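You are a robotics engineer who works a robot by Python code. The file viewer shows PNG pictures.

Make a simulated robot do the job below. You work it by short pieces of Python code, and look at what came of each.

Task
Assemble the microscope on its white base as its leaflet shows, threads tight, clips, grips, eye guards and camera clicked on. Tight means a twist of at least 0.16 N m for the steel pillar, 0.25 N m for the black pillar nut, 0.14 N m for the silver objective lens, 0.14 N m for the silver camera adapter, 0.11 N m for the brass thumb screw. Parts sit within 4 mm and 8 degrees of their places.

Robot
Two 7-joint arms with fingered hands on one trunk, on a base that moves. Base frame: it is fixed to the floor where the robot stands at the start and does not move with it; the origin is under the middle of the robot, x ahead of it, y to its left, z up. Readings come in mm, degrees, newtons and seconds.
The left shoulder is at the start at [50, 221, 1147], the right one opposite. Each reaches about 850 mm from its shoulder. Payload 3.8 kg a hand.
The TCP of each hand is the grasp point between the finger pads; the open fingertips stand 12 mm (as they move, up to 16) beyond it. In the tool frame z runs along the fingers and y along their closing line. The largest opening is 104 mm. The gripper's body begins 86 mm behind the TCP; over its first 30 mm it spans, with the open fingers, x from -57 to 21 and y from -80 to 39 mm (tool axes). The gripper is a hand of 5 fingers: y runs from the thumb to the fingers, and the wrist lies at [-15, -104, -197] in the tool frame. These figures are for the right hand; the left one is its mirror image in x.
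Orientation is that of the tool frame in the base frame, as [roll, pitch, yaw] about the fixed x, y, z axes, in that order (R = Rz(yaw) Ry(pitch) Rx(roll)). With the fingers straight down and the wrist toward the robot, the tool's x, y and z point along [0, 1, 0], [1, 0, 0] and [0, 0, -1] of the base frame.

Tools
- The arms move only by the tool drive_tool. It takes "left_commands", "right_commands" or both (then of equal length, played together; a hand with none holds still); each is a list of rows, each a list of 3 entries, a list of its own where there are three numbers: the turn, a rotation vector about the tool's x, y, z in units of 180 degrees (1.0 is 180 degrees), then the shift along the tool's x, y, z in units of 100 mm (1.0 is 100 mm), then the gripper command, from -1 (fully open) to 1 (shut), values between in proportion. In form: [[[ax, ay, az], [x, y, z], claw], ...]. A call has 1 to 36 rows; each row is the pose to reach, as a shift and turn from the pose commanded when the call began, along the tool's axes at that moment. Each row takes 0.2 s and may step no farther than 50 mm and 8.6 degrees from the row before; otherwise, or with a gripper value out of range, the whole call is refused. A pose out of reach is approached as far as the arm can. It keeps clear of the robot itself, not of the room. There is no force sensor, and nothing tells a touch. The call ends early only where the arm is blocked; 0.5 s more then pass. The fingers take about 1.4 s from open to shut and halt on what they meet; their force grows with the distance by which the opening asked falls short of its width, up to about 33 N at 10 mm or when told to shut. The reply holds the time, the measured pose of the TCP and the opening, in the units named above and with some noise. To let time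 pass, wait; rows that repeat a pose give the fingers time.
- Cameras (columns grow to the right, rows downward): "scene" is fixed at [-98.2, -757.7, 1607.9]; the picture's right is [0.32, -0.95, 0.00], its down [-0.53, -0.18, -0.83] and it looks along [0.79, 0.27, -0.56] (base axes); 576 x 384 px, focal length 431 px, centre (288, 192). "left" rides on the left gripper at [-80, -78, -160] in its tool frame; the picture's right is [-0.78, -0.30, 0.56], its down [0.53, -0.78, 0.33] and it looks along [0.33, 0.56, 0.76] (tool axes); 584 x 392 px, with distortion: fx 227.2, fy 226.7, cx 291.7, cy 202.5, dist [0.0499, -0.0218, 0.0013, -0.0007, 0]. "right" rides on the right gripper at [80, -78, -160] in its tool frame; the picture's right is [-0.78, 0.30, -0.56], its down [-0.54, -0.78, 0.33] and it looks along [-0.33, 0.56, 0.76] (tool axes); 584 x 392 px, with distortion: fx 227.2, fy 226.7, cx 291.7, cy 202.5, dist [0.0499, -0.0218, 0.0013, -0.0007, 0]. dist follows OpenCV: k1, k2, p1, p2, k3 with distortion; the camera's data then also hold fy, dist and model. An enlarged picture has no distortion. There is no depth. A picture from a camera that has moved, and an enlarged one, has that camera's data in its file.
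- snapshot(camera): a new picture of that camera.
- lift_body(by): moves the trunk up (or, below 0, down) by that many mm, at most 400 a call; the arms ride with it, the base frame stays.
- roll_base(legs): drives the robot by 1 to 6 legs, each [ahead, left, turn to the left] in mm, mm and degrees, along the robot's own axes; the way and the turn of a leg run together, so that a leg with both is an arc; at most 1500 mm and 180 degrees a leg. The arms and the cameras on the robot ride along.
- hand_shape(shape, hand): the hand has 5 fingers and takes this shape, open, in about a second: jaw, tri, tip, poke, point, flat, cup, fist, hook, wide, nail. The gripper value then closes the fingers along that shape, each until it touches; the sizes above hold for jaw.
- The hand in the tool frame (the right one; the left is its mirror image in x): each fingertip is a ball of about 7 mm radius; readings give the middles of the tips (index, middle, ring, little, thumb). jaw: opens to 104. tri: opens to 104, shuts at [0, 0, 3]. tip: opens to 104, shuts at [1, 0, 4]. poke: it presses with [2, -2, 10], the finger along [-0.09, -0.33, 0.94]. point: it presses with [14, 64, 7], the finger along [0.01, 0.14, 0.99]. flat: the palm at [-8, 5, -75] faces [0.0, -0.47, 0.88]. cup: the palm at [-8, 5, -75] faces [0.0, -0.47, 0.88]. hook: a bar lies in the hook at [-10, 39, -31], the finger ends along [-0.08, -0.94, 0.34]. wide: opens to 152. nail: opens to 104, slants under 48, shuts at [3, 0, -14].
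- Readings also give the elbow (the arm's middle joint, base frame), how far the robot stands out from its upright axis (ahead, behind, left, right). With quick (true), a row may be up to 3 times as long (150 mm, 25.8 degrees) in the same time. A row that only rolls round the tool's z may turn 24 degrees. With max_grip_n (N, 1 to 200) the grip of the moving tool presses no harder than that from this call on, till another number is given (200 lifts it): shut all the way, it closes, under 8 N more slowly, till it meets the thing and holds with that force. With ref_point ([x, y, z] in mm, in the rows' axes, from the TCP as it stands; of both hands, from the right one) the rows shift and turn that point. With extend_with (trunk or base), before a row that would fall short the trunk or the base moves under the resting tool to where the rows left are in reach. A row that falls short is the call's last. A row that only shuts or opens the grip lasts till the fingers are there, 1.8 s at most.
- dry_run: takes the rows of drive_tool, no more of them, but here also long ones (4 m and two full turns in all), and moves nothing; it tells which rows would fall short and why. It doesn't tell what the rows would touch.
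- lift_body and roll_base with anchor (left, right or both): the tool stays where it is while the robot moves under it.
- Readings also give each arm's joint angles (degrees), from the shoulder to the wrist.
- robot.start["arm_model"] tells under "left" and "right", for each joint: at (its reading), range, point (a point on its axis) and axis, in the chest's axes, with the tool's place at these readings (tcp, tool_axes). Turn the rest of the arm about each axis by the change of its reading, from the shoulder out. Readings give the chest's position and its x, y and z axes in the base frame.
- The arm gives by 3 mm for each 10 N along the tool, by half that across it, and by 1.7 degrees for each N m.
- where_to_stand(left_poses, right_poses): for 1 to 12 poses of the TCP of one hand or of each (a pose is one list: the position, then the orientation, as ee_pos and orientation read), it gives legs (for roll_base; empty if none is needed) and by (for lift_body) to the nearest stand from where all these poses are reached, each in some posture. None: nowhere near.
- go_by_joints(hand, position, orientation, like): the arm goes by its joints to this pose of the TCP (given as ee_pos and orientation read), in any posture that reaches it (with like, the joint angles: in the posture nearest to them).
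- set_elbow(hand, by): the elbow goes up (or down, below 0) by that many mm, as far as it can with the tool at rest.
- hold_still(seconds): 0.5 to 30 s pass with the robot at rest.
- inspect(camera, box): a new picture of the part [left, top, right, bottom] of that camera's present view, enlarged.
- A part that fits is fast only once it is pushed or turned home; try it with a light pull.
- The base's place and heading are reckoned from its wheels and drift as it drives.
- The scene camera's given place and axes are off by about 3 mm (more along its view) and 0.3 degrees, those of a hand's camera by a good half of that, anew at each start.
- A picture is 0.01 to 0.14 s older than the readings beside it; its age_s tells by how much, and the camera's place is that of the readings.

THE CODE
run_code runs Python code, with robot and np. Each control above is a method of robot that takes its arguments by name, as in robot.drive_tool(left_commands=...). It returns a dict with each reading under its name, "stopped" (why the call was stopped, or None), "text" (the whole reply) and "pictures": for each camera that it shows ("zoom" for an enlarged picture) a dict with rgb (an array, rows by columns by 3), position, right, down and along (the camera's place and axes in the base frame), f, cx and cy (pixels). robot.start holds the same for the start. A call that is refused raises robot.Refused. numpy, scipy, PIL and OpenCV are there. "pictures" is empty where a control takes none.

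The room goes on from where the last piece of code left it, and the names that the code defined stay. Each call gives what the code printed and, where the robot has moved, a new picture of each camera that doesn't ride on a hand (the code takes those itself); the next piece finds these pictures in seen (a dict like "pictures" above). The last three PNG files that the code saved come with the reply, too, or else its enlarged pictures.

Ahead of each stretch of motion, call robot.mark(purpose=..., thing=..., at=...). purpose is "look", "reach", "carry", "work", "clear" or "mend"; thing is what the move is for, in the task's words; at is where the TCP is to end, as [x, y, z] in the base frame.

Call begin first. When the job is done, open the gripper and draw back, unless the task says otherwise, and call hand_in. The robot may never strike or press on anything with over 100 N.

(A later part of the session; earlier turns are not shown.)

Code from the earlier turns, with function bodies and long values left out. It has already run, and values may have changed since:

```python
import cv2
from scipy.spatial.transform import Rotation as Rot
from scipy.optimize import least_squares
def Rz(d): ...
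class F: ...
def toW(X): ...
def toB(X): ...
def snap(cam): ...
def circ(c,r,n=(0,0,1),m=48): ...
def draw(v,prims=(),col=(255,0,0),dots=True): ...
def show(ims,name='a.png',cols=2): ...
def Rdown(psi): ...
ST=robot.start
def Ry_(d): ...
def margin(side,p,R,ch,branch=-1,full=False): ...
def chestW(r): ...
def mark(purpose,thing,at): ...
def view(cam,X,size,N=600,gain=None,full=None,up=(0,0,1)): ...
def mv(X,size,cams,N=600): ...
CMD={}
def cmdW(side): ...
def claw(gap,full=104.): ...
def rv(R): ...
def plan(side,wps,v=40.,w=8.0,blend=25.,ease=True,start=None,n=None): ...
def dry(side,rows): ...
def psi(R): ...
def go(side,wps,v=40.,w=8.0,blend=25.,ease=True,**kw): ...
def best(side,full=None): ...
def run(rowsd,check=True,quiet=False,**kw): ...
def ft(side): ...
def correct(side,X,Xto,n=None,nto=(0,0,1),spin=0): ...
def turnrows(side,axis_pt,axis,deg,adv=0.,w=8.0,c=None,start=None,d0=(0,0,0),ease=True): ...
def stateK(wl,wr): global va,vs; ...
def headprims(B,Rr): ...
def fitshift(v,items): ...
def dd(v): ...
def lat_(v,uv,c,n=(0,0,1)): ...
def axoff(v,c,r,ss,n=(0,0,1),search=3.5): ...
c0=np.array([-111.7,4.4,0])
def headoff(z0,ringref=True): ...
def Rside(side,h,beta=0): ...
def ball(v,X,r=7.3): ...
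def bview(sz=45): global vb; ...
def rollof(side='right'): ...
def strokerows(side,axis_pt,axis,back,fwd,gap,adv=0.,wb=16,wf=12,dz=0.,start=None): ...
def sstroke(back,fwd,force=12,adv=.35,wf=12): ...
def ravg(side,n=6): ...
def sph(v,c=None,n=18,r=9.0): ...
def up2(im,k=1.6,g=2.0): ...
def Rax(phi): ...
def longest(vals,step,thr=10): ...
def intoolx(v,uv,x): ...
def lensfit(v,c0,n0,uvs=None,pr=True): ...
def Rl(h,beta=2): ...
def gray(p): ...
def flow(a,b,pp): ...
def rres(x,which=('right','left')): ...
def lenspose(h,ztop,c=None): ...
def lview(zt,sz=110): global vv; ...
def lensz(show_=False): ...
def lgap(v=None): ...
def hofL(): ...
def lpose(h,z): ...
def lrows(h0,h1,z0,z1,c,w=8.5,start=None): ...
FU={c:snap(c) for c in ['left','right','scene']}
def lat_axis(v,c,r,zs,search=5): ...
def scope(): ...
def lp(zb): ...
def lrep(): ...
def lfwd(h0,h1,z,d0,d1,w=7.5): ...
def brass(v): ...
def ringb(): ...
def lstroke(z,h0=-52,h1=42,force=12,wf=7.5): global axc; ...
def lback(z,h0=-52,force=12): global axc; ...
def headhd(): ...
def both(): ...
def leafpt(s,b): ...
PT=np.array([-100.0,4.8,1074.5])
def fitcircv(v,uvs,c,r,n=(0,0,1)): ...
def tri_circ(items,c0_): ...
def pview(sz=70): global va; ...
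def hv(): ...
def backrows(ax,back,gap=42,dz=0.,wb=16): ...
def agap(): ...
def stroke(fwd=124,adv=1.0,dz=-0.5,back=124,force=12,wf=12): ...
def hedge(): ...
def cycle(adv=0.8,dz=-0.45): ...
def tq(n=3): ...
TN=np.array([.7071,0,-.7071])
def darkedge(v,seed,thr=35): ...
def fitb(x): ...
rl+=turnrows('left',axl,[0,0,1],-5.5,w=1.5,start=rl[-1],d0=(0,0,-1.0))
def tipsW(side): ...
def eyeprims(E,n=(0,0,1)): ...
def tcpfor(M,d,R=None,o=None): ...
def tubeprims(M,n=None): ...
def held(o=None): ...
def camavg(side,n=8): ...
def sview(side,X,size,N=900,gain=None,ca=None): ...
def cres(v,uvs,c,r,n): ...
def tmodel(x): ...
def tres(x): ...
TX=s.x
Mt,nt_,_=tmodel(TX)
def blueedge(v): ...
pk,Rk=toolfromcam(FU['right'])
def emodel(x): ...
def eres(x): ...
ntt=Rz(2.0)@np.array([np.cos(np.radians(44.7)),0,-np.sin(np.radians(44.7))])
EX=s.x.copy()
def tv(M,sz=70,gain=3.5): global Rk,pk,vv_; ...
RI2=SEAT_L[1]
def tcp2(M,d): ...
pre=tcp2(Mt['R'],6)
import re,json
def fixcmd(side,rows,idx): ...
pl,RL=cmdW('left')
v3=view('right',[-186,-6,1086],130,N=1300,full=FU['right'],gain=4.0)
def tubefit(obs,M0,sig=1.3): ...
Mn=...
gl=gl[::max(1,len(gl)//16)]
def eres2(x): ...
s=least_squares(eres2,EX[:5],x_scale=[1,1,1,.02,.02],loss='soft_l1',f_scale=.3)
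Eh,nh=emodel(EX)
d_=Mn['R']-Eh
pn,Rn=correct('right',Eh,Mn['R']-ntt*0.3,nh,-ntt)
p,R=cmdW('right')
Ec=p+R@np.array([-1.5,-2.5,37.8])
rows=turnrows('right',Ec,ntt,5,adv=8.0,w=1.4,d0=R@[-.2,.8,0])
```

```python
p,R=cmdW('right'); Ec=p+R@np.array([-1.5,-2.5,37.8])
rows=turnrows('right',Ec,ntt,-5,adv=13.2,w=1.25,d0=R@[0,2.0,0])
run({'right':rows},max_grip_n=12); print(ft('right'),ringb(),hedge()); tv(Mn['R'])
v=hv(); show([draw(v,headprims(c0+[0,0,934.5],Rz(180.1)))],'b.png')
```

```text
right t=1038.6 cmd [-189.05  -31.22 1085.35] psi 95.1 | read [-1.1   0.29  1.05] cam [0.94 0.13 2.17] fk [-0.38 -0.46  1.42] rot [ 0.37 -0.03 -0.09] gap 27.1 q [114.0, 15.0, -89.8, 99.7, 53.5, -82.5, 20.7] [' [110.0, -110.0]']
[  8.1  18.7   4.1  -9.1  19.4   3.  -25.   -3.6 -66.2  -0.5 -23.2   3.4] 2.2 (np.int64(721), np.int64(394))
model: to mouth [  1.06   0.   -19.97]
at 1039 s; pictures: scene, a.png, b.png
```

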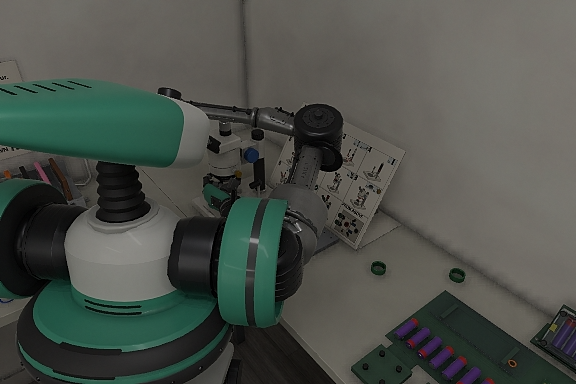

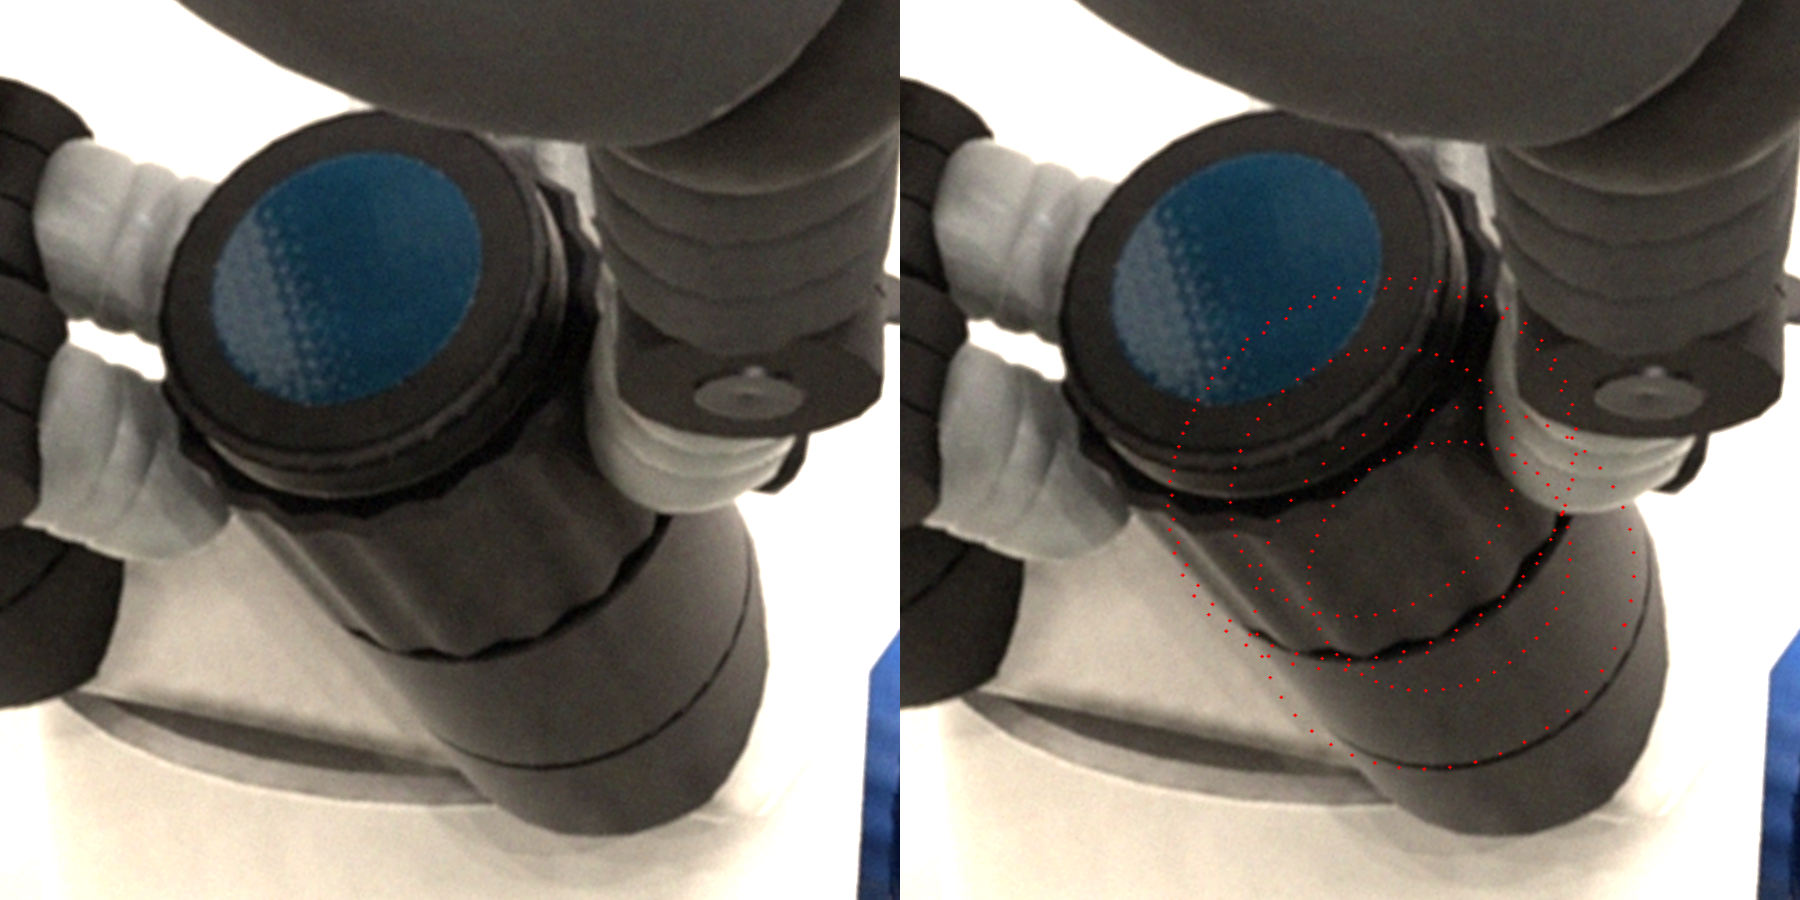

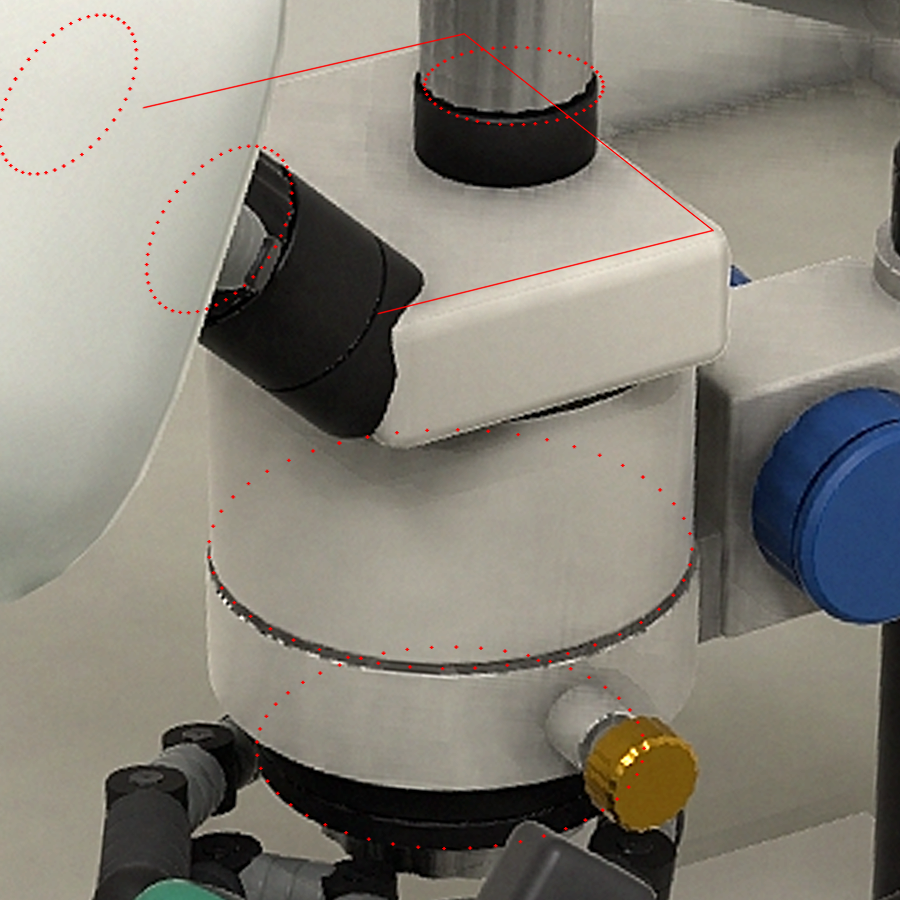

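```python
SEAT_R=cmdW('right'); CM=np.array([24.,-148.5,828.]); Rp=Rdown(78)
p,R=cmdW('right'); mark('clear','eyepiece',p-ntt*45)
run({'right':[(p-ntt*1.0,R,claw(40))]},max_grip_n=12,quiet=True)
rows=plan('right',[(p-ntt*42+[0,-3,0],R,claw(42)),(np.array([-170,-130,1140.]),Ry_(-30)@Rdown(88),claw(50)),(np.array([0,-175,1020.]),Rdown(78),claw(66)),(CM+[0,-1,95],Rp,claw(66)),(CM+[0,-1,42],Rp,claw(66))],v=[20,38,40,32,18],blend=45)
print(len(rows),dry('right',rows)[:30],[int(margin('right',r_[0],r_[1],chestW(ST))) for r_ in rows])
mark('reach','red camera',CM)
run({'right':rows},max_grip_n=12)
print(ringb(),hedge())
FU.update({c:snap(c) for c in ['right','scene']})
def camprims(B,n=(0,0,1)):
    n=np.array(n,float); return [circ(B,22.7,n),circ(B+n*39,22.7,n)]
va=mv(CM+[0,0,8],130,['right','scene'],N=900); show([draw(v,camprims(np.r_[CM[:2],801.5])+[ball(v,t) for t in tipsW('right')]) for v in va],'a.png')
```

```text
18 every row is in reach
right fi [27, 26, 25, 35, 33, 30, 30, 32, 35, 40, 46, 49, 51, 54, 55, 56, 57, 57]
right t=1043.8 cmd [  24.  -149.5  870. ] psi 78.0 | read [ 1.05 -1.11  2.9 ] cam [ 1.   -0.22  3.35] fk [0.1  0.02 2.69] rot [ 0.07 -0.18  0.04] gap 64.2 q [81.5, 49.8, -80.5, 86.2, 77.6, -49.1, 3.3] [' [150.0, -70.0]']
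2.2 (np.int64(723), np.int64(396))
at 1044 s; pictures: scene, a.png
```

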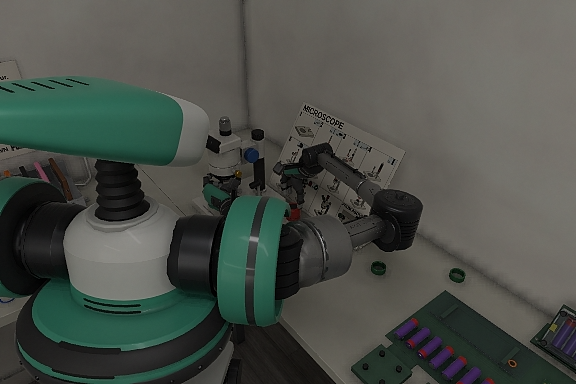

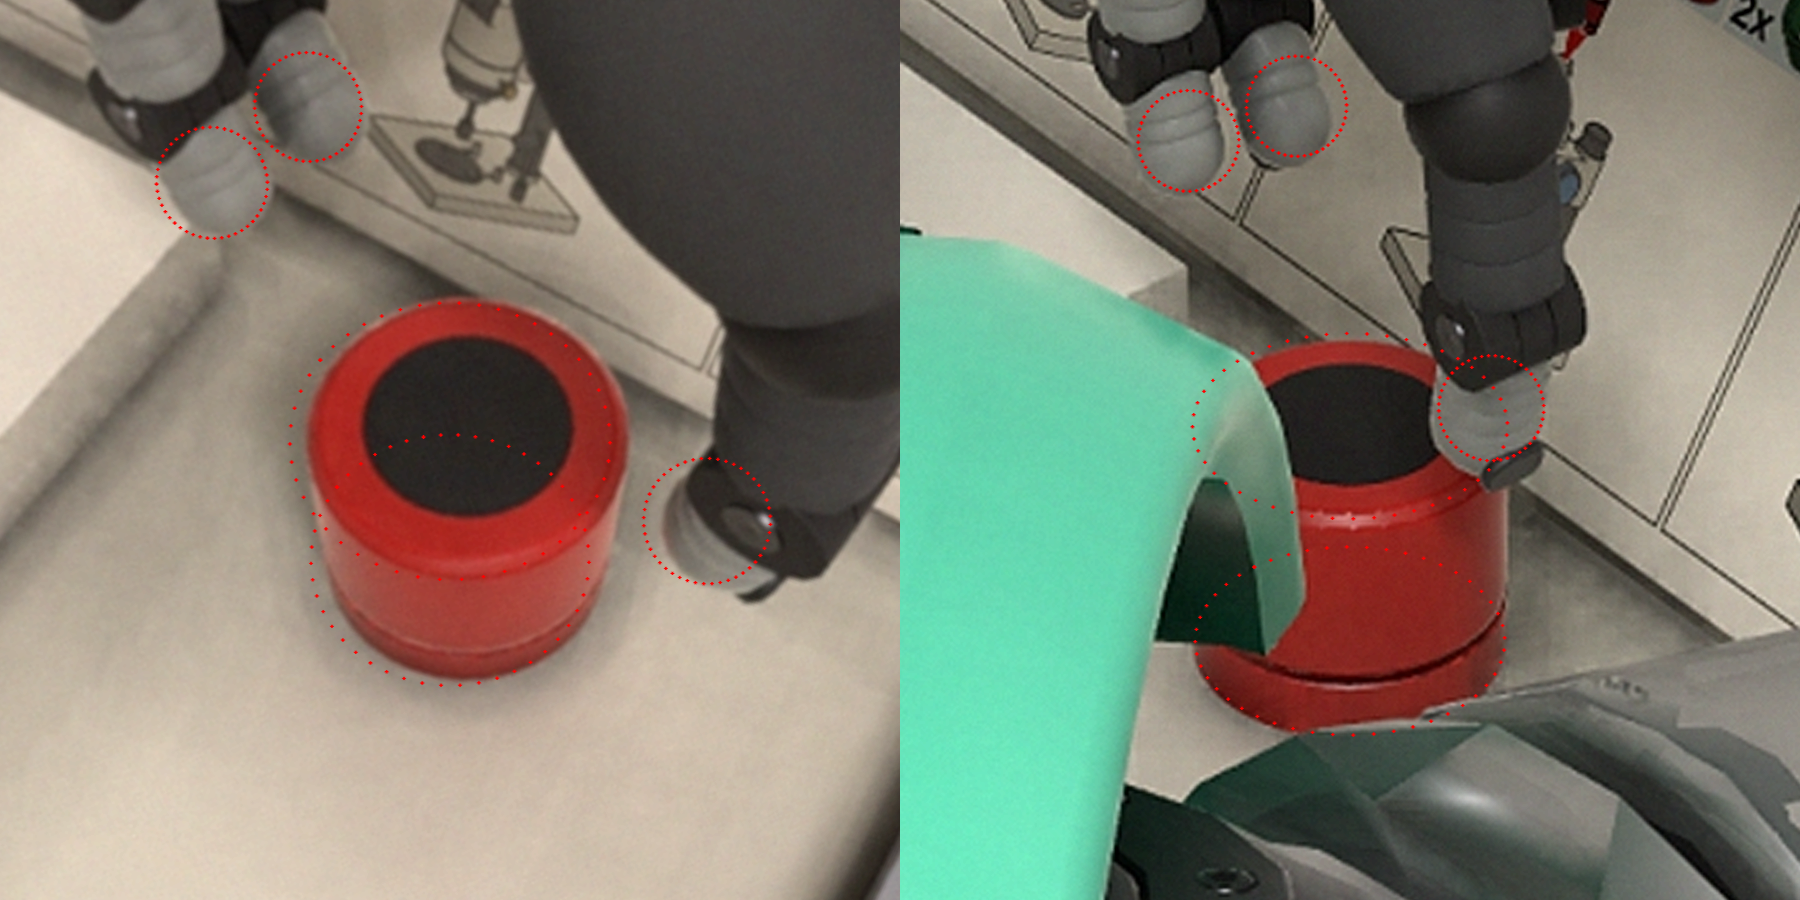

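```python
pg=np.array([24.3,-147.2,827.])
rows=plan('right',[(pg+[0,0,26],Rp,claw(66)),(pg,Rp,claw(60))],v=17,blend=8); rows.append((pg,Rp,1.0))
run({'right':rows},max_grip_n=16); print(ft('right')); zg=best('right')[0][2]; print(zg)
FU.update({c:snap(c) for c in ['right','scene']})
va=mv(CM+[0,0,-5],100,['right','scene'],N=900); show([draw(v,camprims(np.r_[CM[:2],801.5])+[ball(v,t) for t in tipsW('right')]) for v in va],'a.png')
```

```text
right t=1046.9 cmd [  24.3 -147.2  827. ] psi 78.0 | read [ 0.56  1.25 -0.1 ] cam [1.99 0.33 1.33] fk [ 0.62  0.54 -0.64] rot [ 0.09 -0.13  0.04] gap 38.1 q [78.9, 47.8, -83.5, 82.8, 76.6, -43.8, 2.6] [' [140.0, -70.0]']
[  9.4  25.3   4.3  -8.9  25.8   4.5 -24.7  -7.4 -60.2   0.3 -28.2   2.7]
827.9524953263614
at 1047 s; pictures: scene, a.png
```

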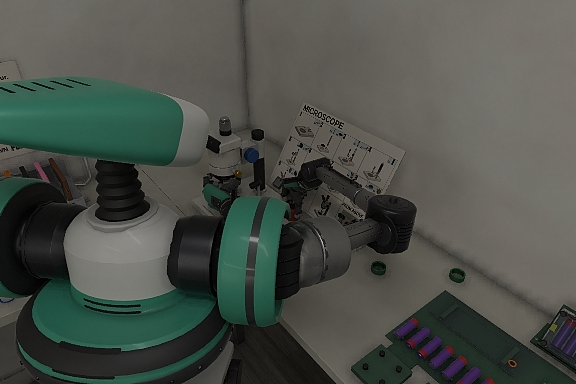

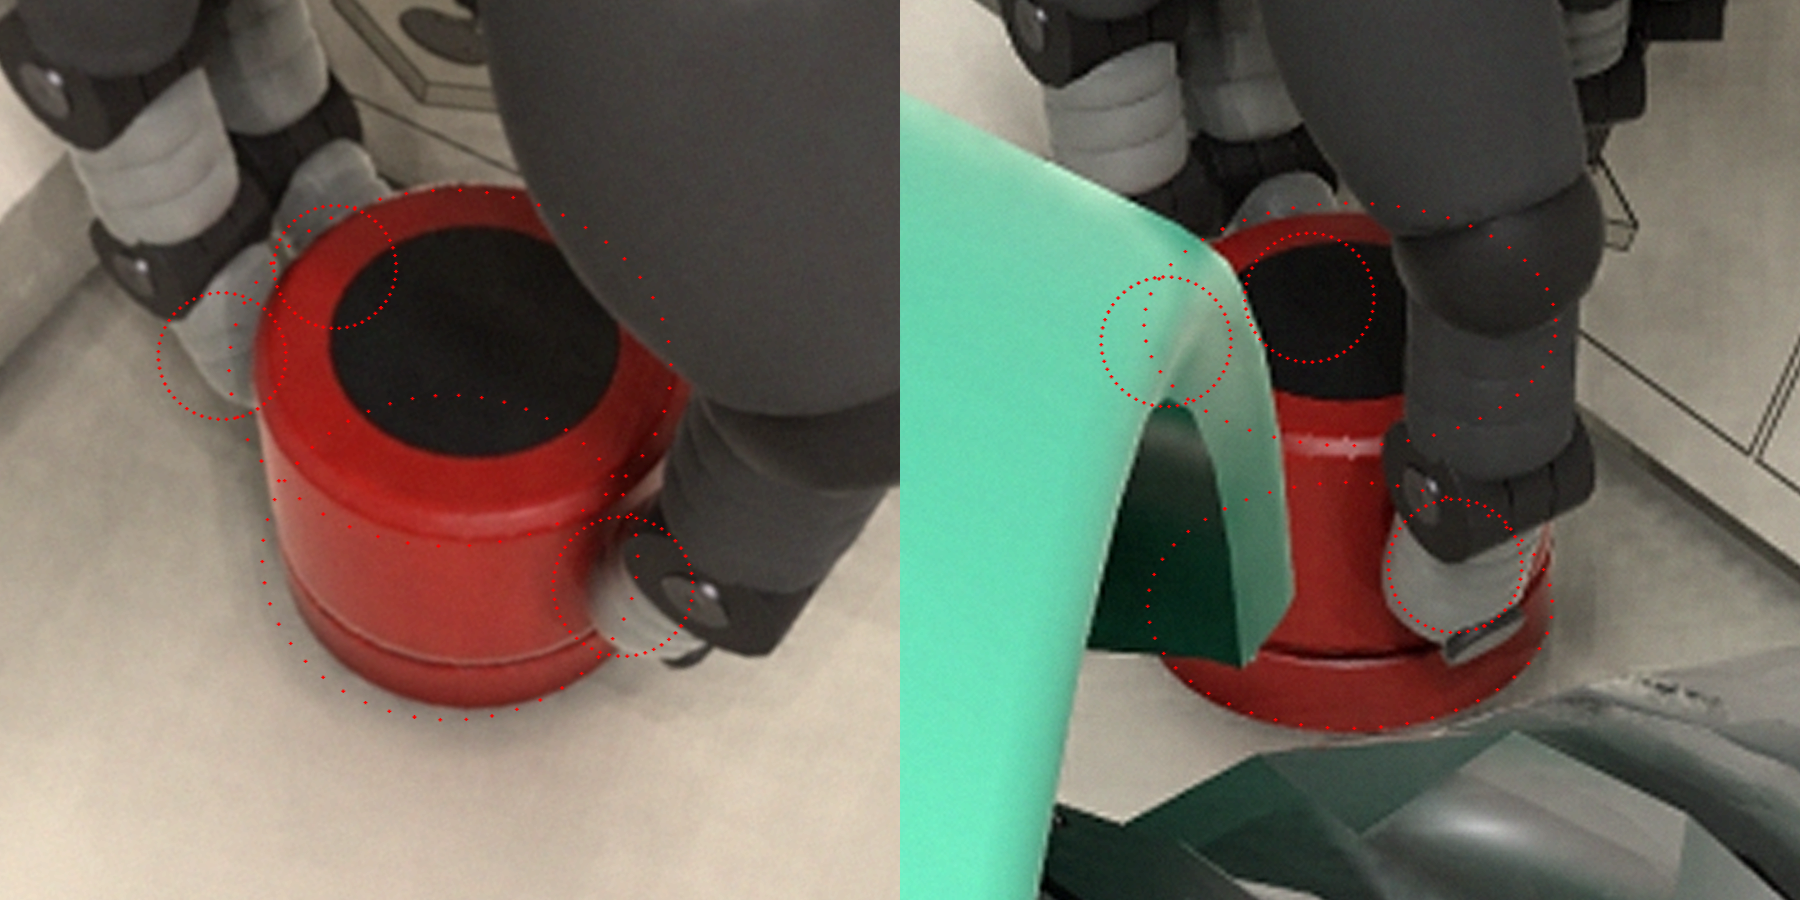

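```python
AT=np.array([-99.6,2.9,1108.]); oC=np.array([-0.5,-1.0,26.2]); RC=Rdown(84)
p,R=cmdW('right'); pre=AT+[0,0,12]-RC@oC-[-0.7,0.5,0]
rows=plan('right',[(p+[-3,-3,70],R,1.),(np.array([5,-160,1020.]),R,1.),(np.array([-35,-105,1160.]),RC,1.),(pre+[0,0,26],RC,1.),(pre,RC,1.)],v=[25,42,42,32,13],blend=40)
print(len(rows),dry('right',rows)[:30],[int(margin('right',r_[0],r_[1],chestW(ST))) for r_ in rows])
mark('carry','red camera',pre-[0,0,19])
run({'right':rows},max_grip_n=16); print(ft('right'),ringb(),hedge())
def cv(sz=100):
    global vc
    FU.update({c:snap(c) for c in ['right','scene','left']}); vc=mv(AT+[0,0,12],sz,['right','scene','left'],N=900)
    B,n=held(oC); show([draw(v,camprims(B,n)+[circ(AT,12),circ(AT-[0,0,7],16)]) for v in vc[:2]],'a.png'); show([draw(vc[2],camprims(B,n)+[circ(AT,12),circ(AT-[0,0,7],16)])],'b.png')
cv()
```

```text
17 every row is in reach
right fi [60, 58, 56, 54, 52, 51, 52, 52, 48, 47, 45, 45, 37, 29, 29, 30, 30]
right t=1050.7 cmd [ -99.29    3.45 1146.2 ] psi 84.0 | read [0.58 1.08 0.1 ] cam [1.59 1.64 1.02] fk [-0.    1.32  0.46] rot [ 0.1   0.01 -0.28] gap 36.7 q [109.5, 14.4, -73.8, 58.8, 85.8, -75.3, 6.5] [' [90.0, -30.0]']
[  9.4  25.3   4.3  -9.   25.2   3.5 -24.7  -4.  -65.8   0.3 -28.2   2.7] 2.2 (np.int64(722), np.int64(396))
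at 1051 s; pictures: scene, a.png, b.png
```

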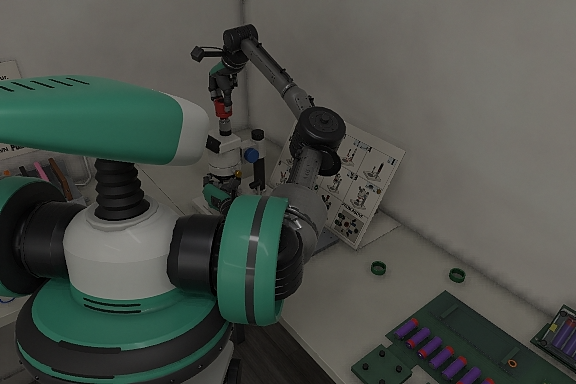

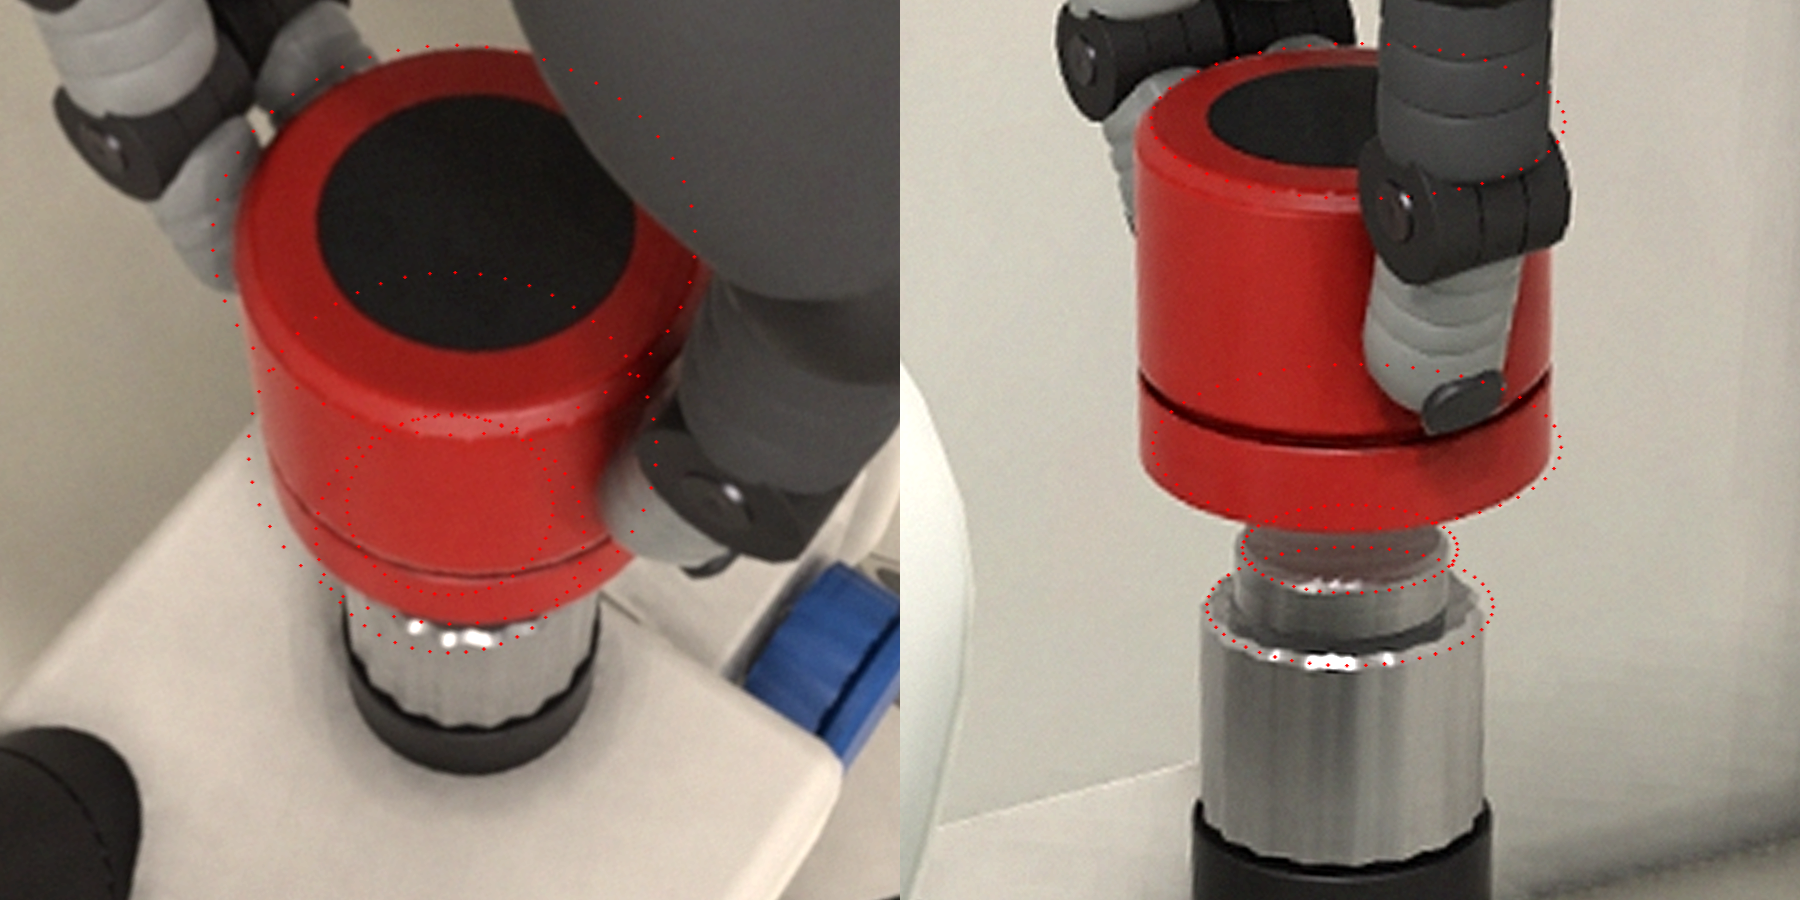

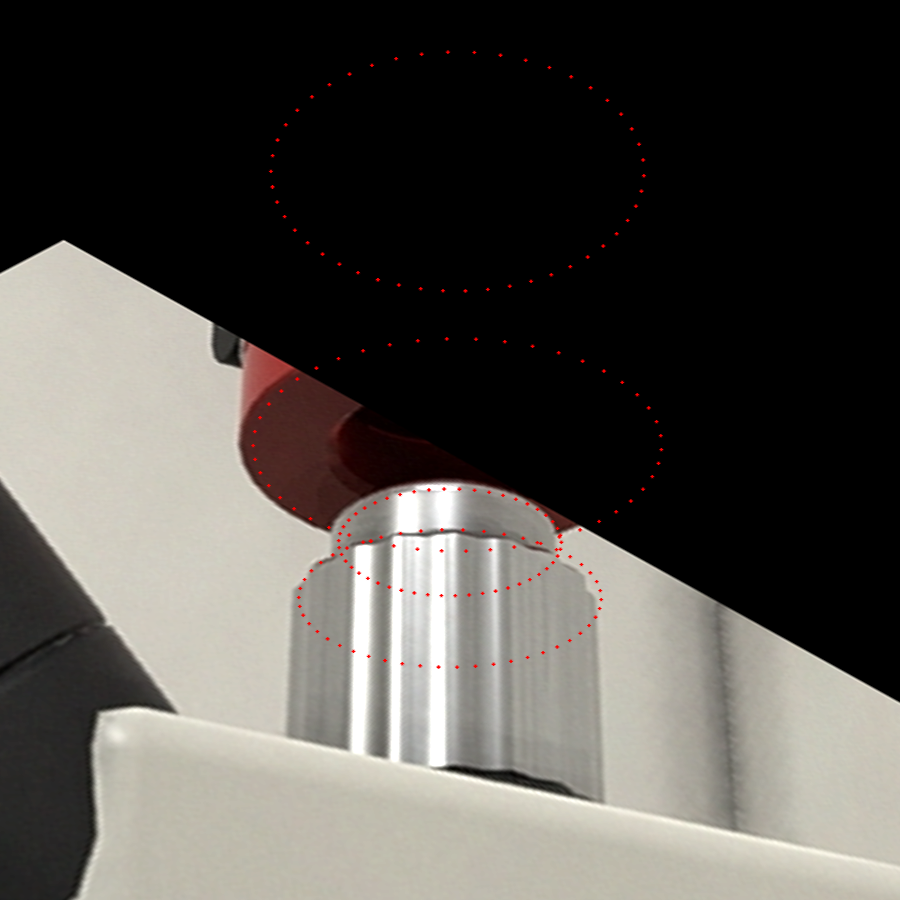

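```python
p,R=cmdW('right'); pn=p+[-0.9,-0.9,-10.5]
go('right',[(pn+[0,0,5],R,1.),(pn,R,1.)],v=6,blend=2,max_grip_n=16); cv(80)
```

```text
right t=1051.7 cmd [-100.19    2.55 1135.7 ] psi 84.0 | read [1.   0.35 1.9 ] cam [1.03 1.33 1.16] fk [-0.38  0.58  1.87] rot [ 0.14  0.02 -0.24] gap 36.6 q [108.5, 15.4, -74.0, 60.9, 85.2, -74.7, 7.5] [' [90.0, -40.0]']
at 1052 s; pictures: scene, a.png, b.png
```

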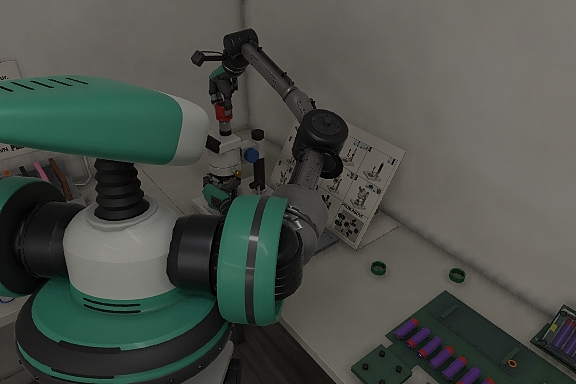

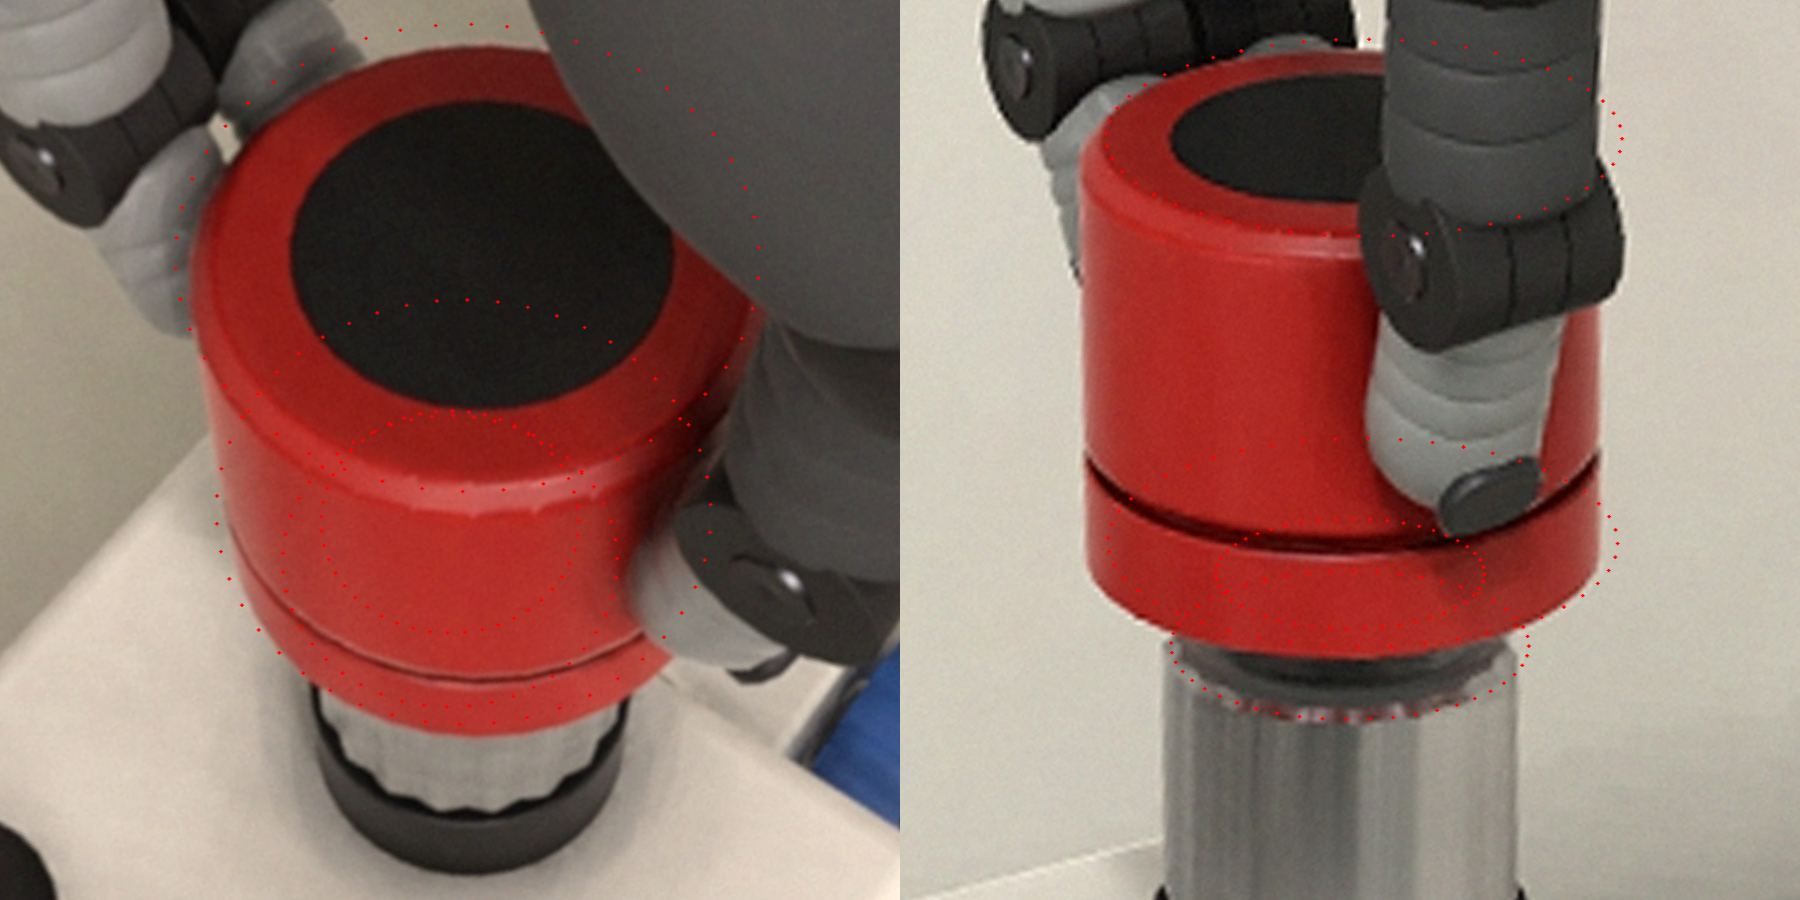

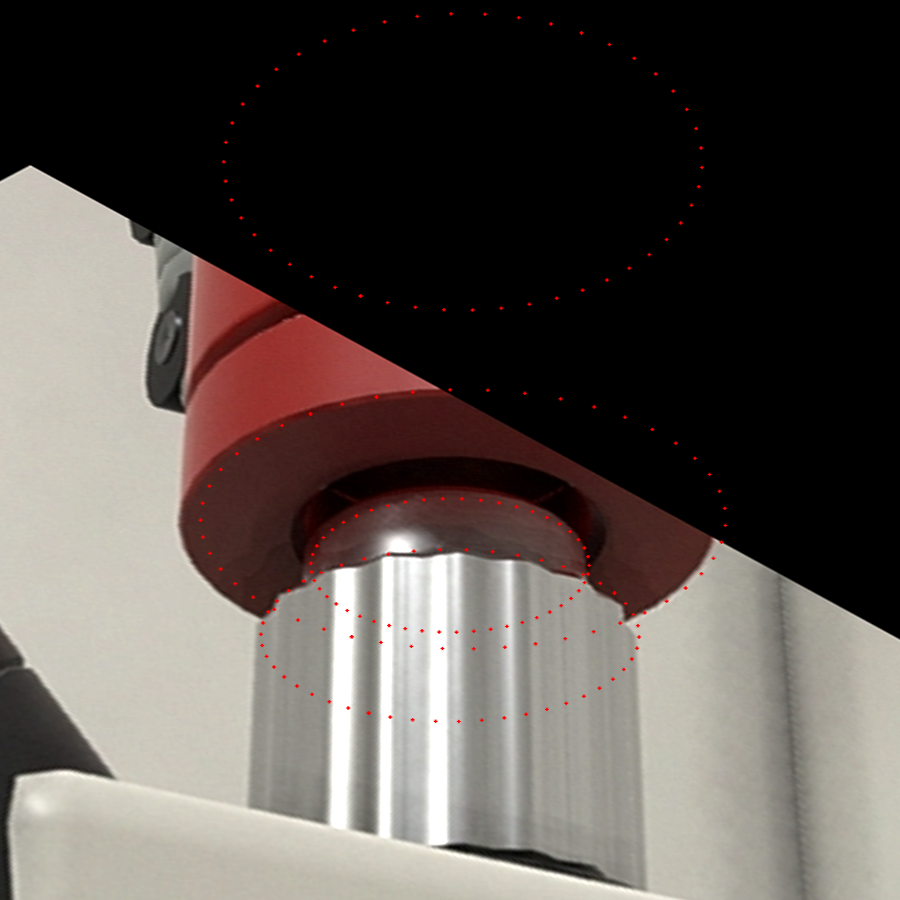

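```python
p,R=cmdW('right'); pn=p+[0.2,0.4,-9.5]; mark('work','red camera',pn-[0,0,5])
go('right',[(pn,R,1.)],v=3.0,max_grip_n=18); print(ft('right')); cv(80)
```

```text
right t=1052.9 cmd [ -99.99    2.95 1126.2 ] psi 84.0 | read [-0.33  0.4   1.8 ] cam [0.79 0.16 3.56] fk [-1.1   1.55  2.55] rot [ 0.23 -0.05 -0.27] gap 35.5 q [107.6, 15.9, -74.1, 61.9, 84.7, -73.9, 7.9] [' [90.0, -40.0]']
[  9.4  25.3   4.3 -10.6  24.8   4.2 -24.7  -4.  -65.8   0.3 -28.2   2.7]
at 1053 s; pictures: scene, a.png, b.png
```

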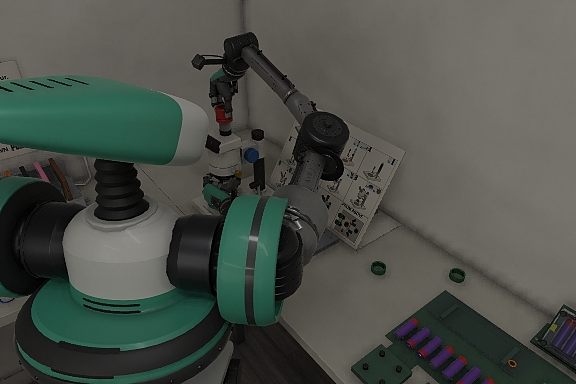

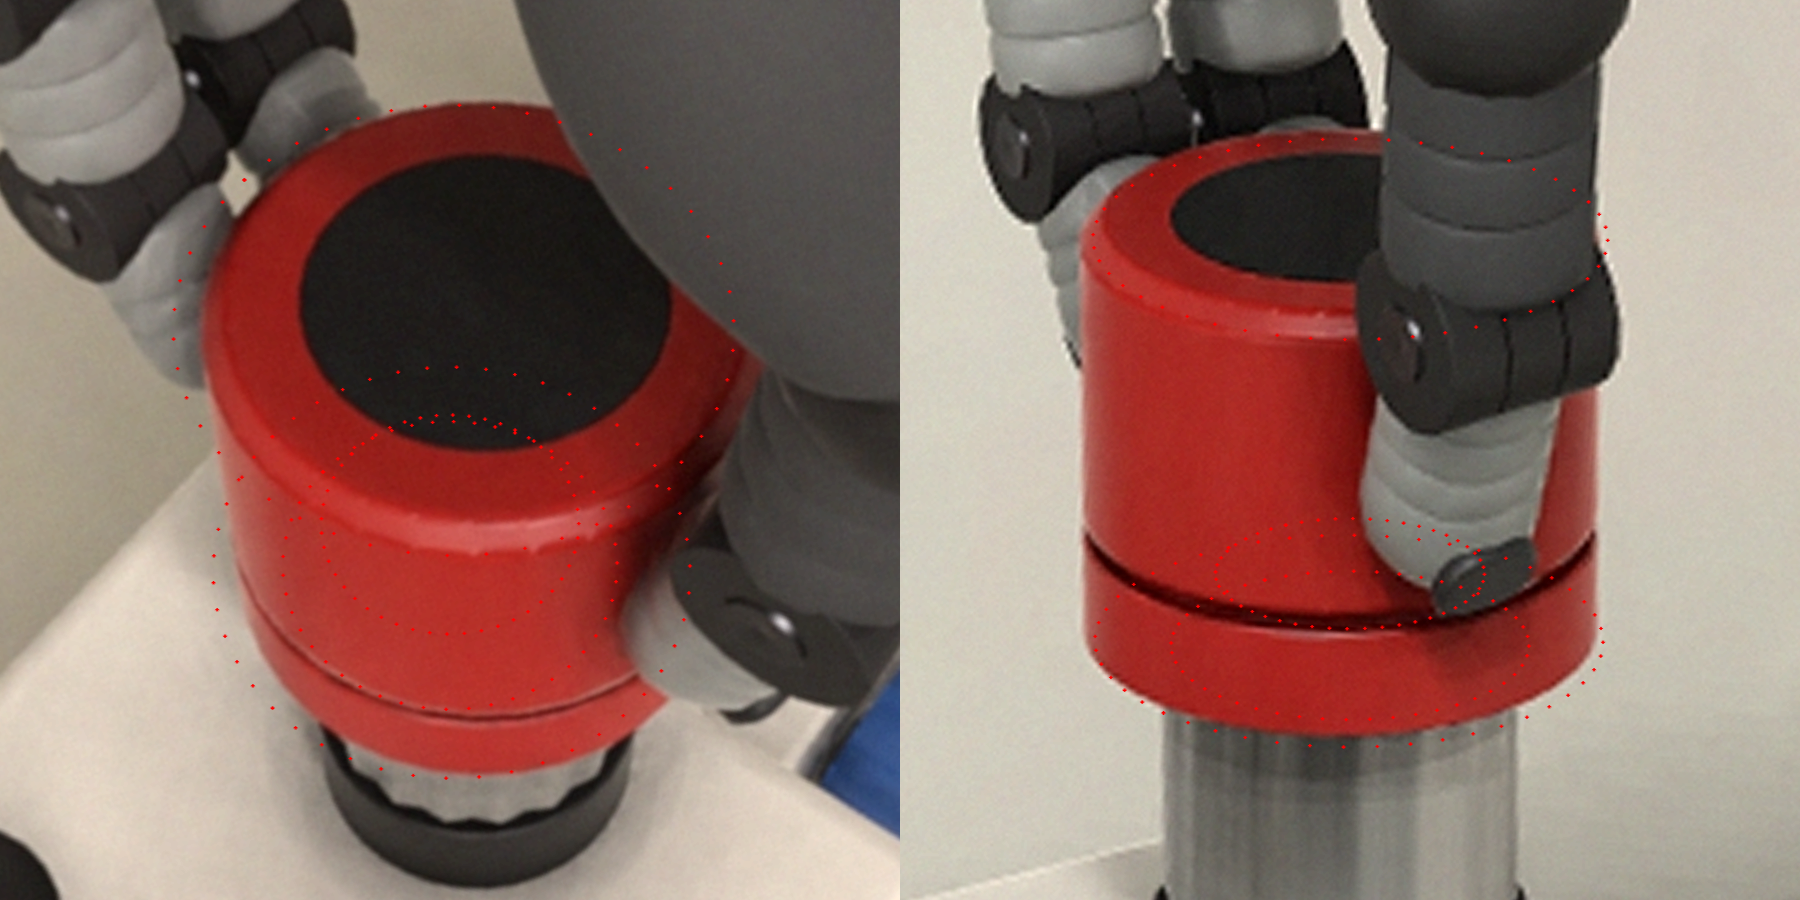

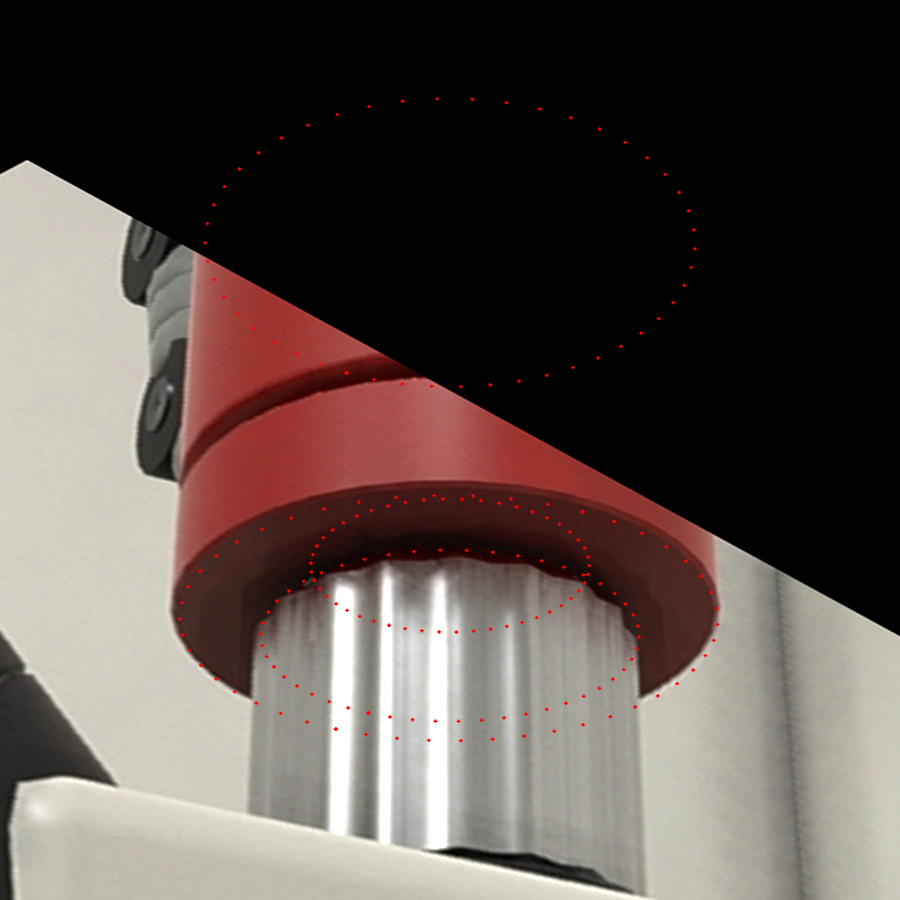

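```python
def camz():
    v=view('scene',AT+[0,0,12],80,N=900,gain=1.8); im=cv2.GaussianBlur(v['rgb'].astype(float),(0,0),1.5); red=(im[...,0]-im[...,1])[:,400:470].mean(1)
    d=np.gradient(red); y=600+np.argmin(d[600:850]); w=d[y-4:y+5]; yb=(np.arange(y-4,y+5)*w).sum()/w.sum()
    v=view('scene',PT+[0,0,0],80,N=900,gain=1.8); g=cv2.GaussianBlur(v['rgb'].astype(float).mean(2),(0,0),1.5)[:,410:470].mean(1); d=np.gradient(g); y=600+np.argmax(d[600:760]); w=d[y-4:y+5]; yp=(np.arange(y-4,y+5)*w).sum()/w.sum()
    return round(-yb/10.3,2),round(-yp/10.3,2)
print(camz())
p,R=cmdW('right')
for dz in (3.5,7.0):
    run({'right':[(p-[0,0,dz-1.7],R,1.),(p-[0,0,dz],R,1.)]},max_grip_n=18); print(dz,camz(),ft('right'))
cv(80)
```

```text
(np.float64(-71.35), np.float64(-65.27))
right t=1053.8 cmd [ -99.99    2.95 1122.7 ] psi 84.0 | read [-0.66  1.62  4.3 ] cam [0.96 0.65 5.69] fk [-0.26  0.52  4.96] rot [ 0.49 -0.22 -0.16] gap 35.4 q [109.8, 16.6, -76.8, 62.4, 87.3, -72.7, 8.2] [' [90.0, -40.0]']
3.5 (np.float64(-72.23), np.float64(-65.27)) [  9.4  25.3   4.3 -10.6  24.8   4.2 -24.7  -4.  -65.8   0.3 -28.2   2.7]
right t=1054.3 cmd [ -99.99    2.95 1119.2 ] psi 84.0 | read [-1.07  1.71  7.3 ] cam [ 0.62 -0.    9.52] fk [-0.25  0.35  7.15] rot [ 0.62 -0.11 -0.22] gap 35.4 q [109.6, 16.6, -76.8, 62.5, 87.0, -72.5, 8.4] [' [90.0, -40.0]']
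7.0 (np.float64(-72.43), np.float64(-65.45)) [  9.4  25.3   4.3 -10.6  24.8   4.2 -24.7  -4.  -65.8  -0.2 -26.7   3.1]
at 1054 s; pictures: scene, a.png, b.png
```

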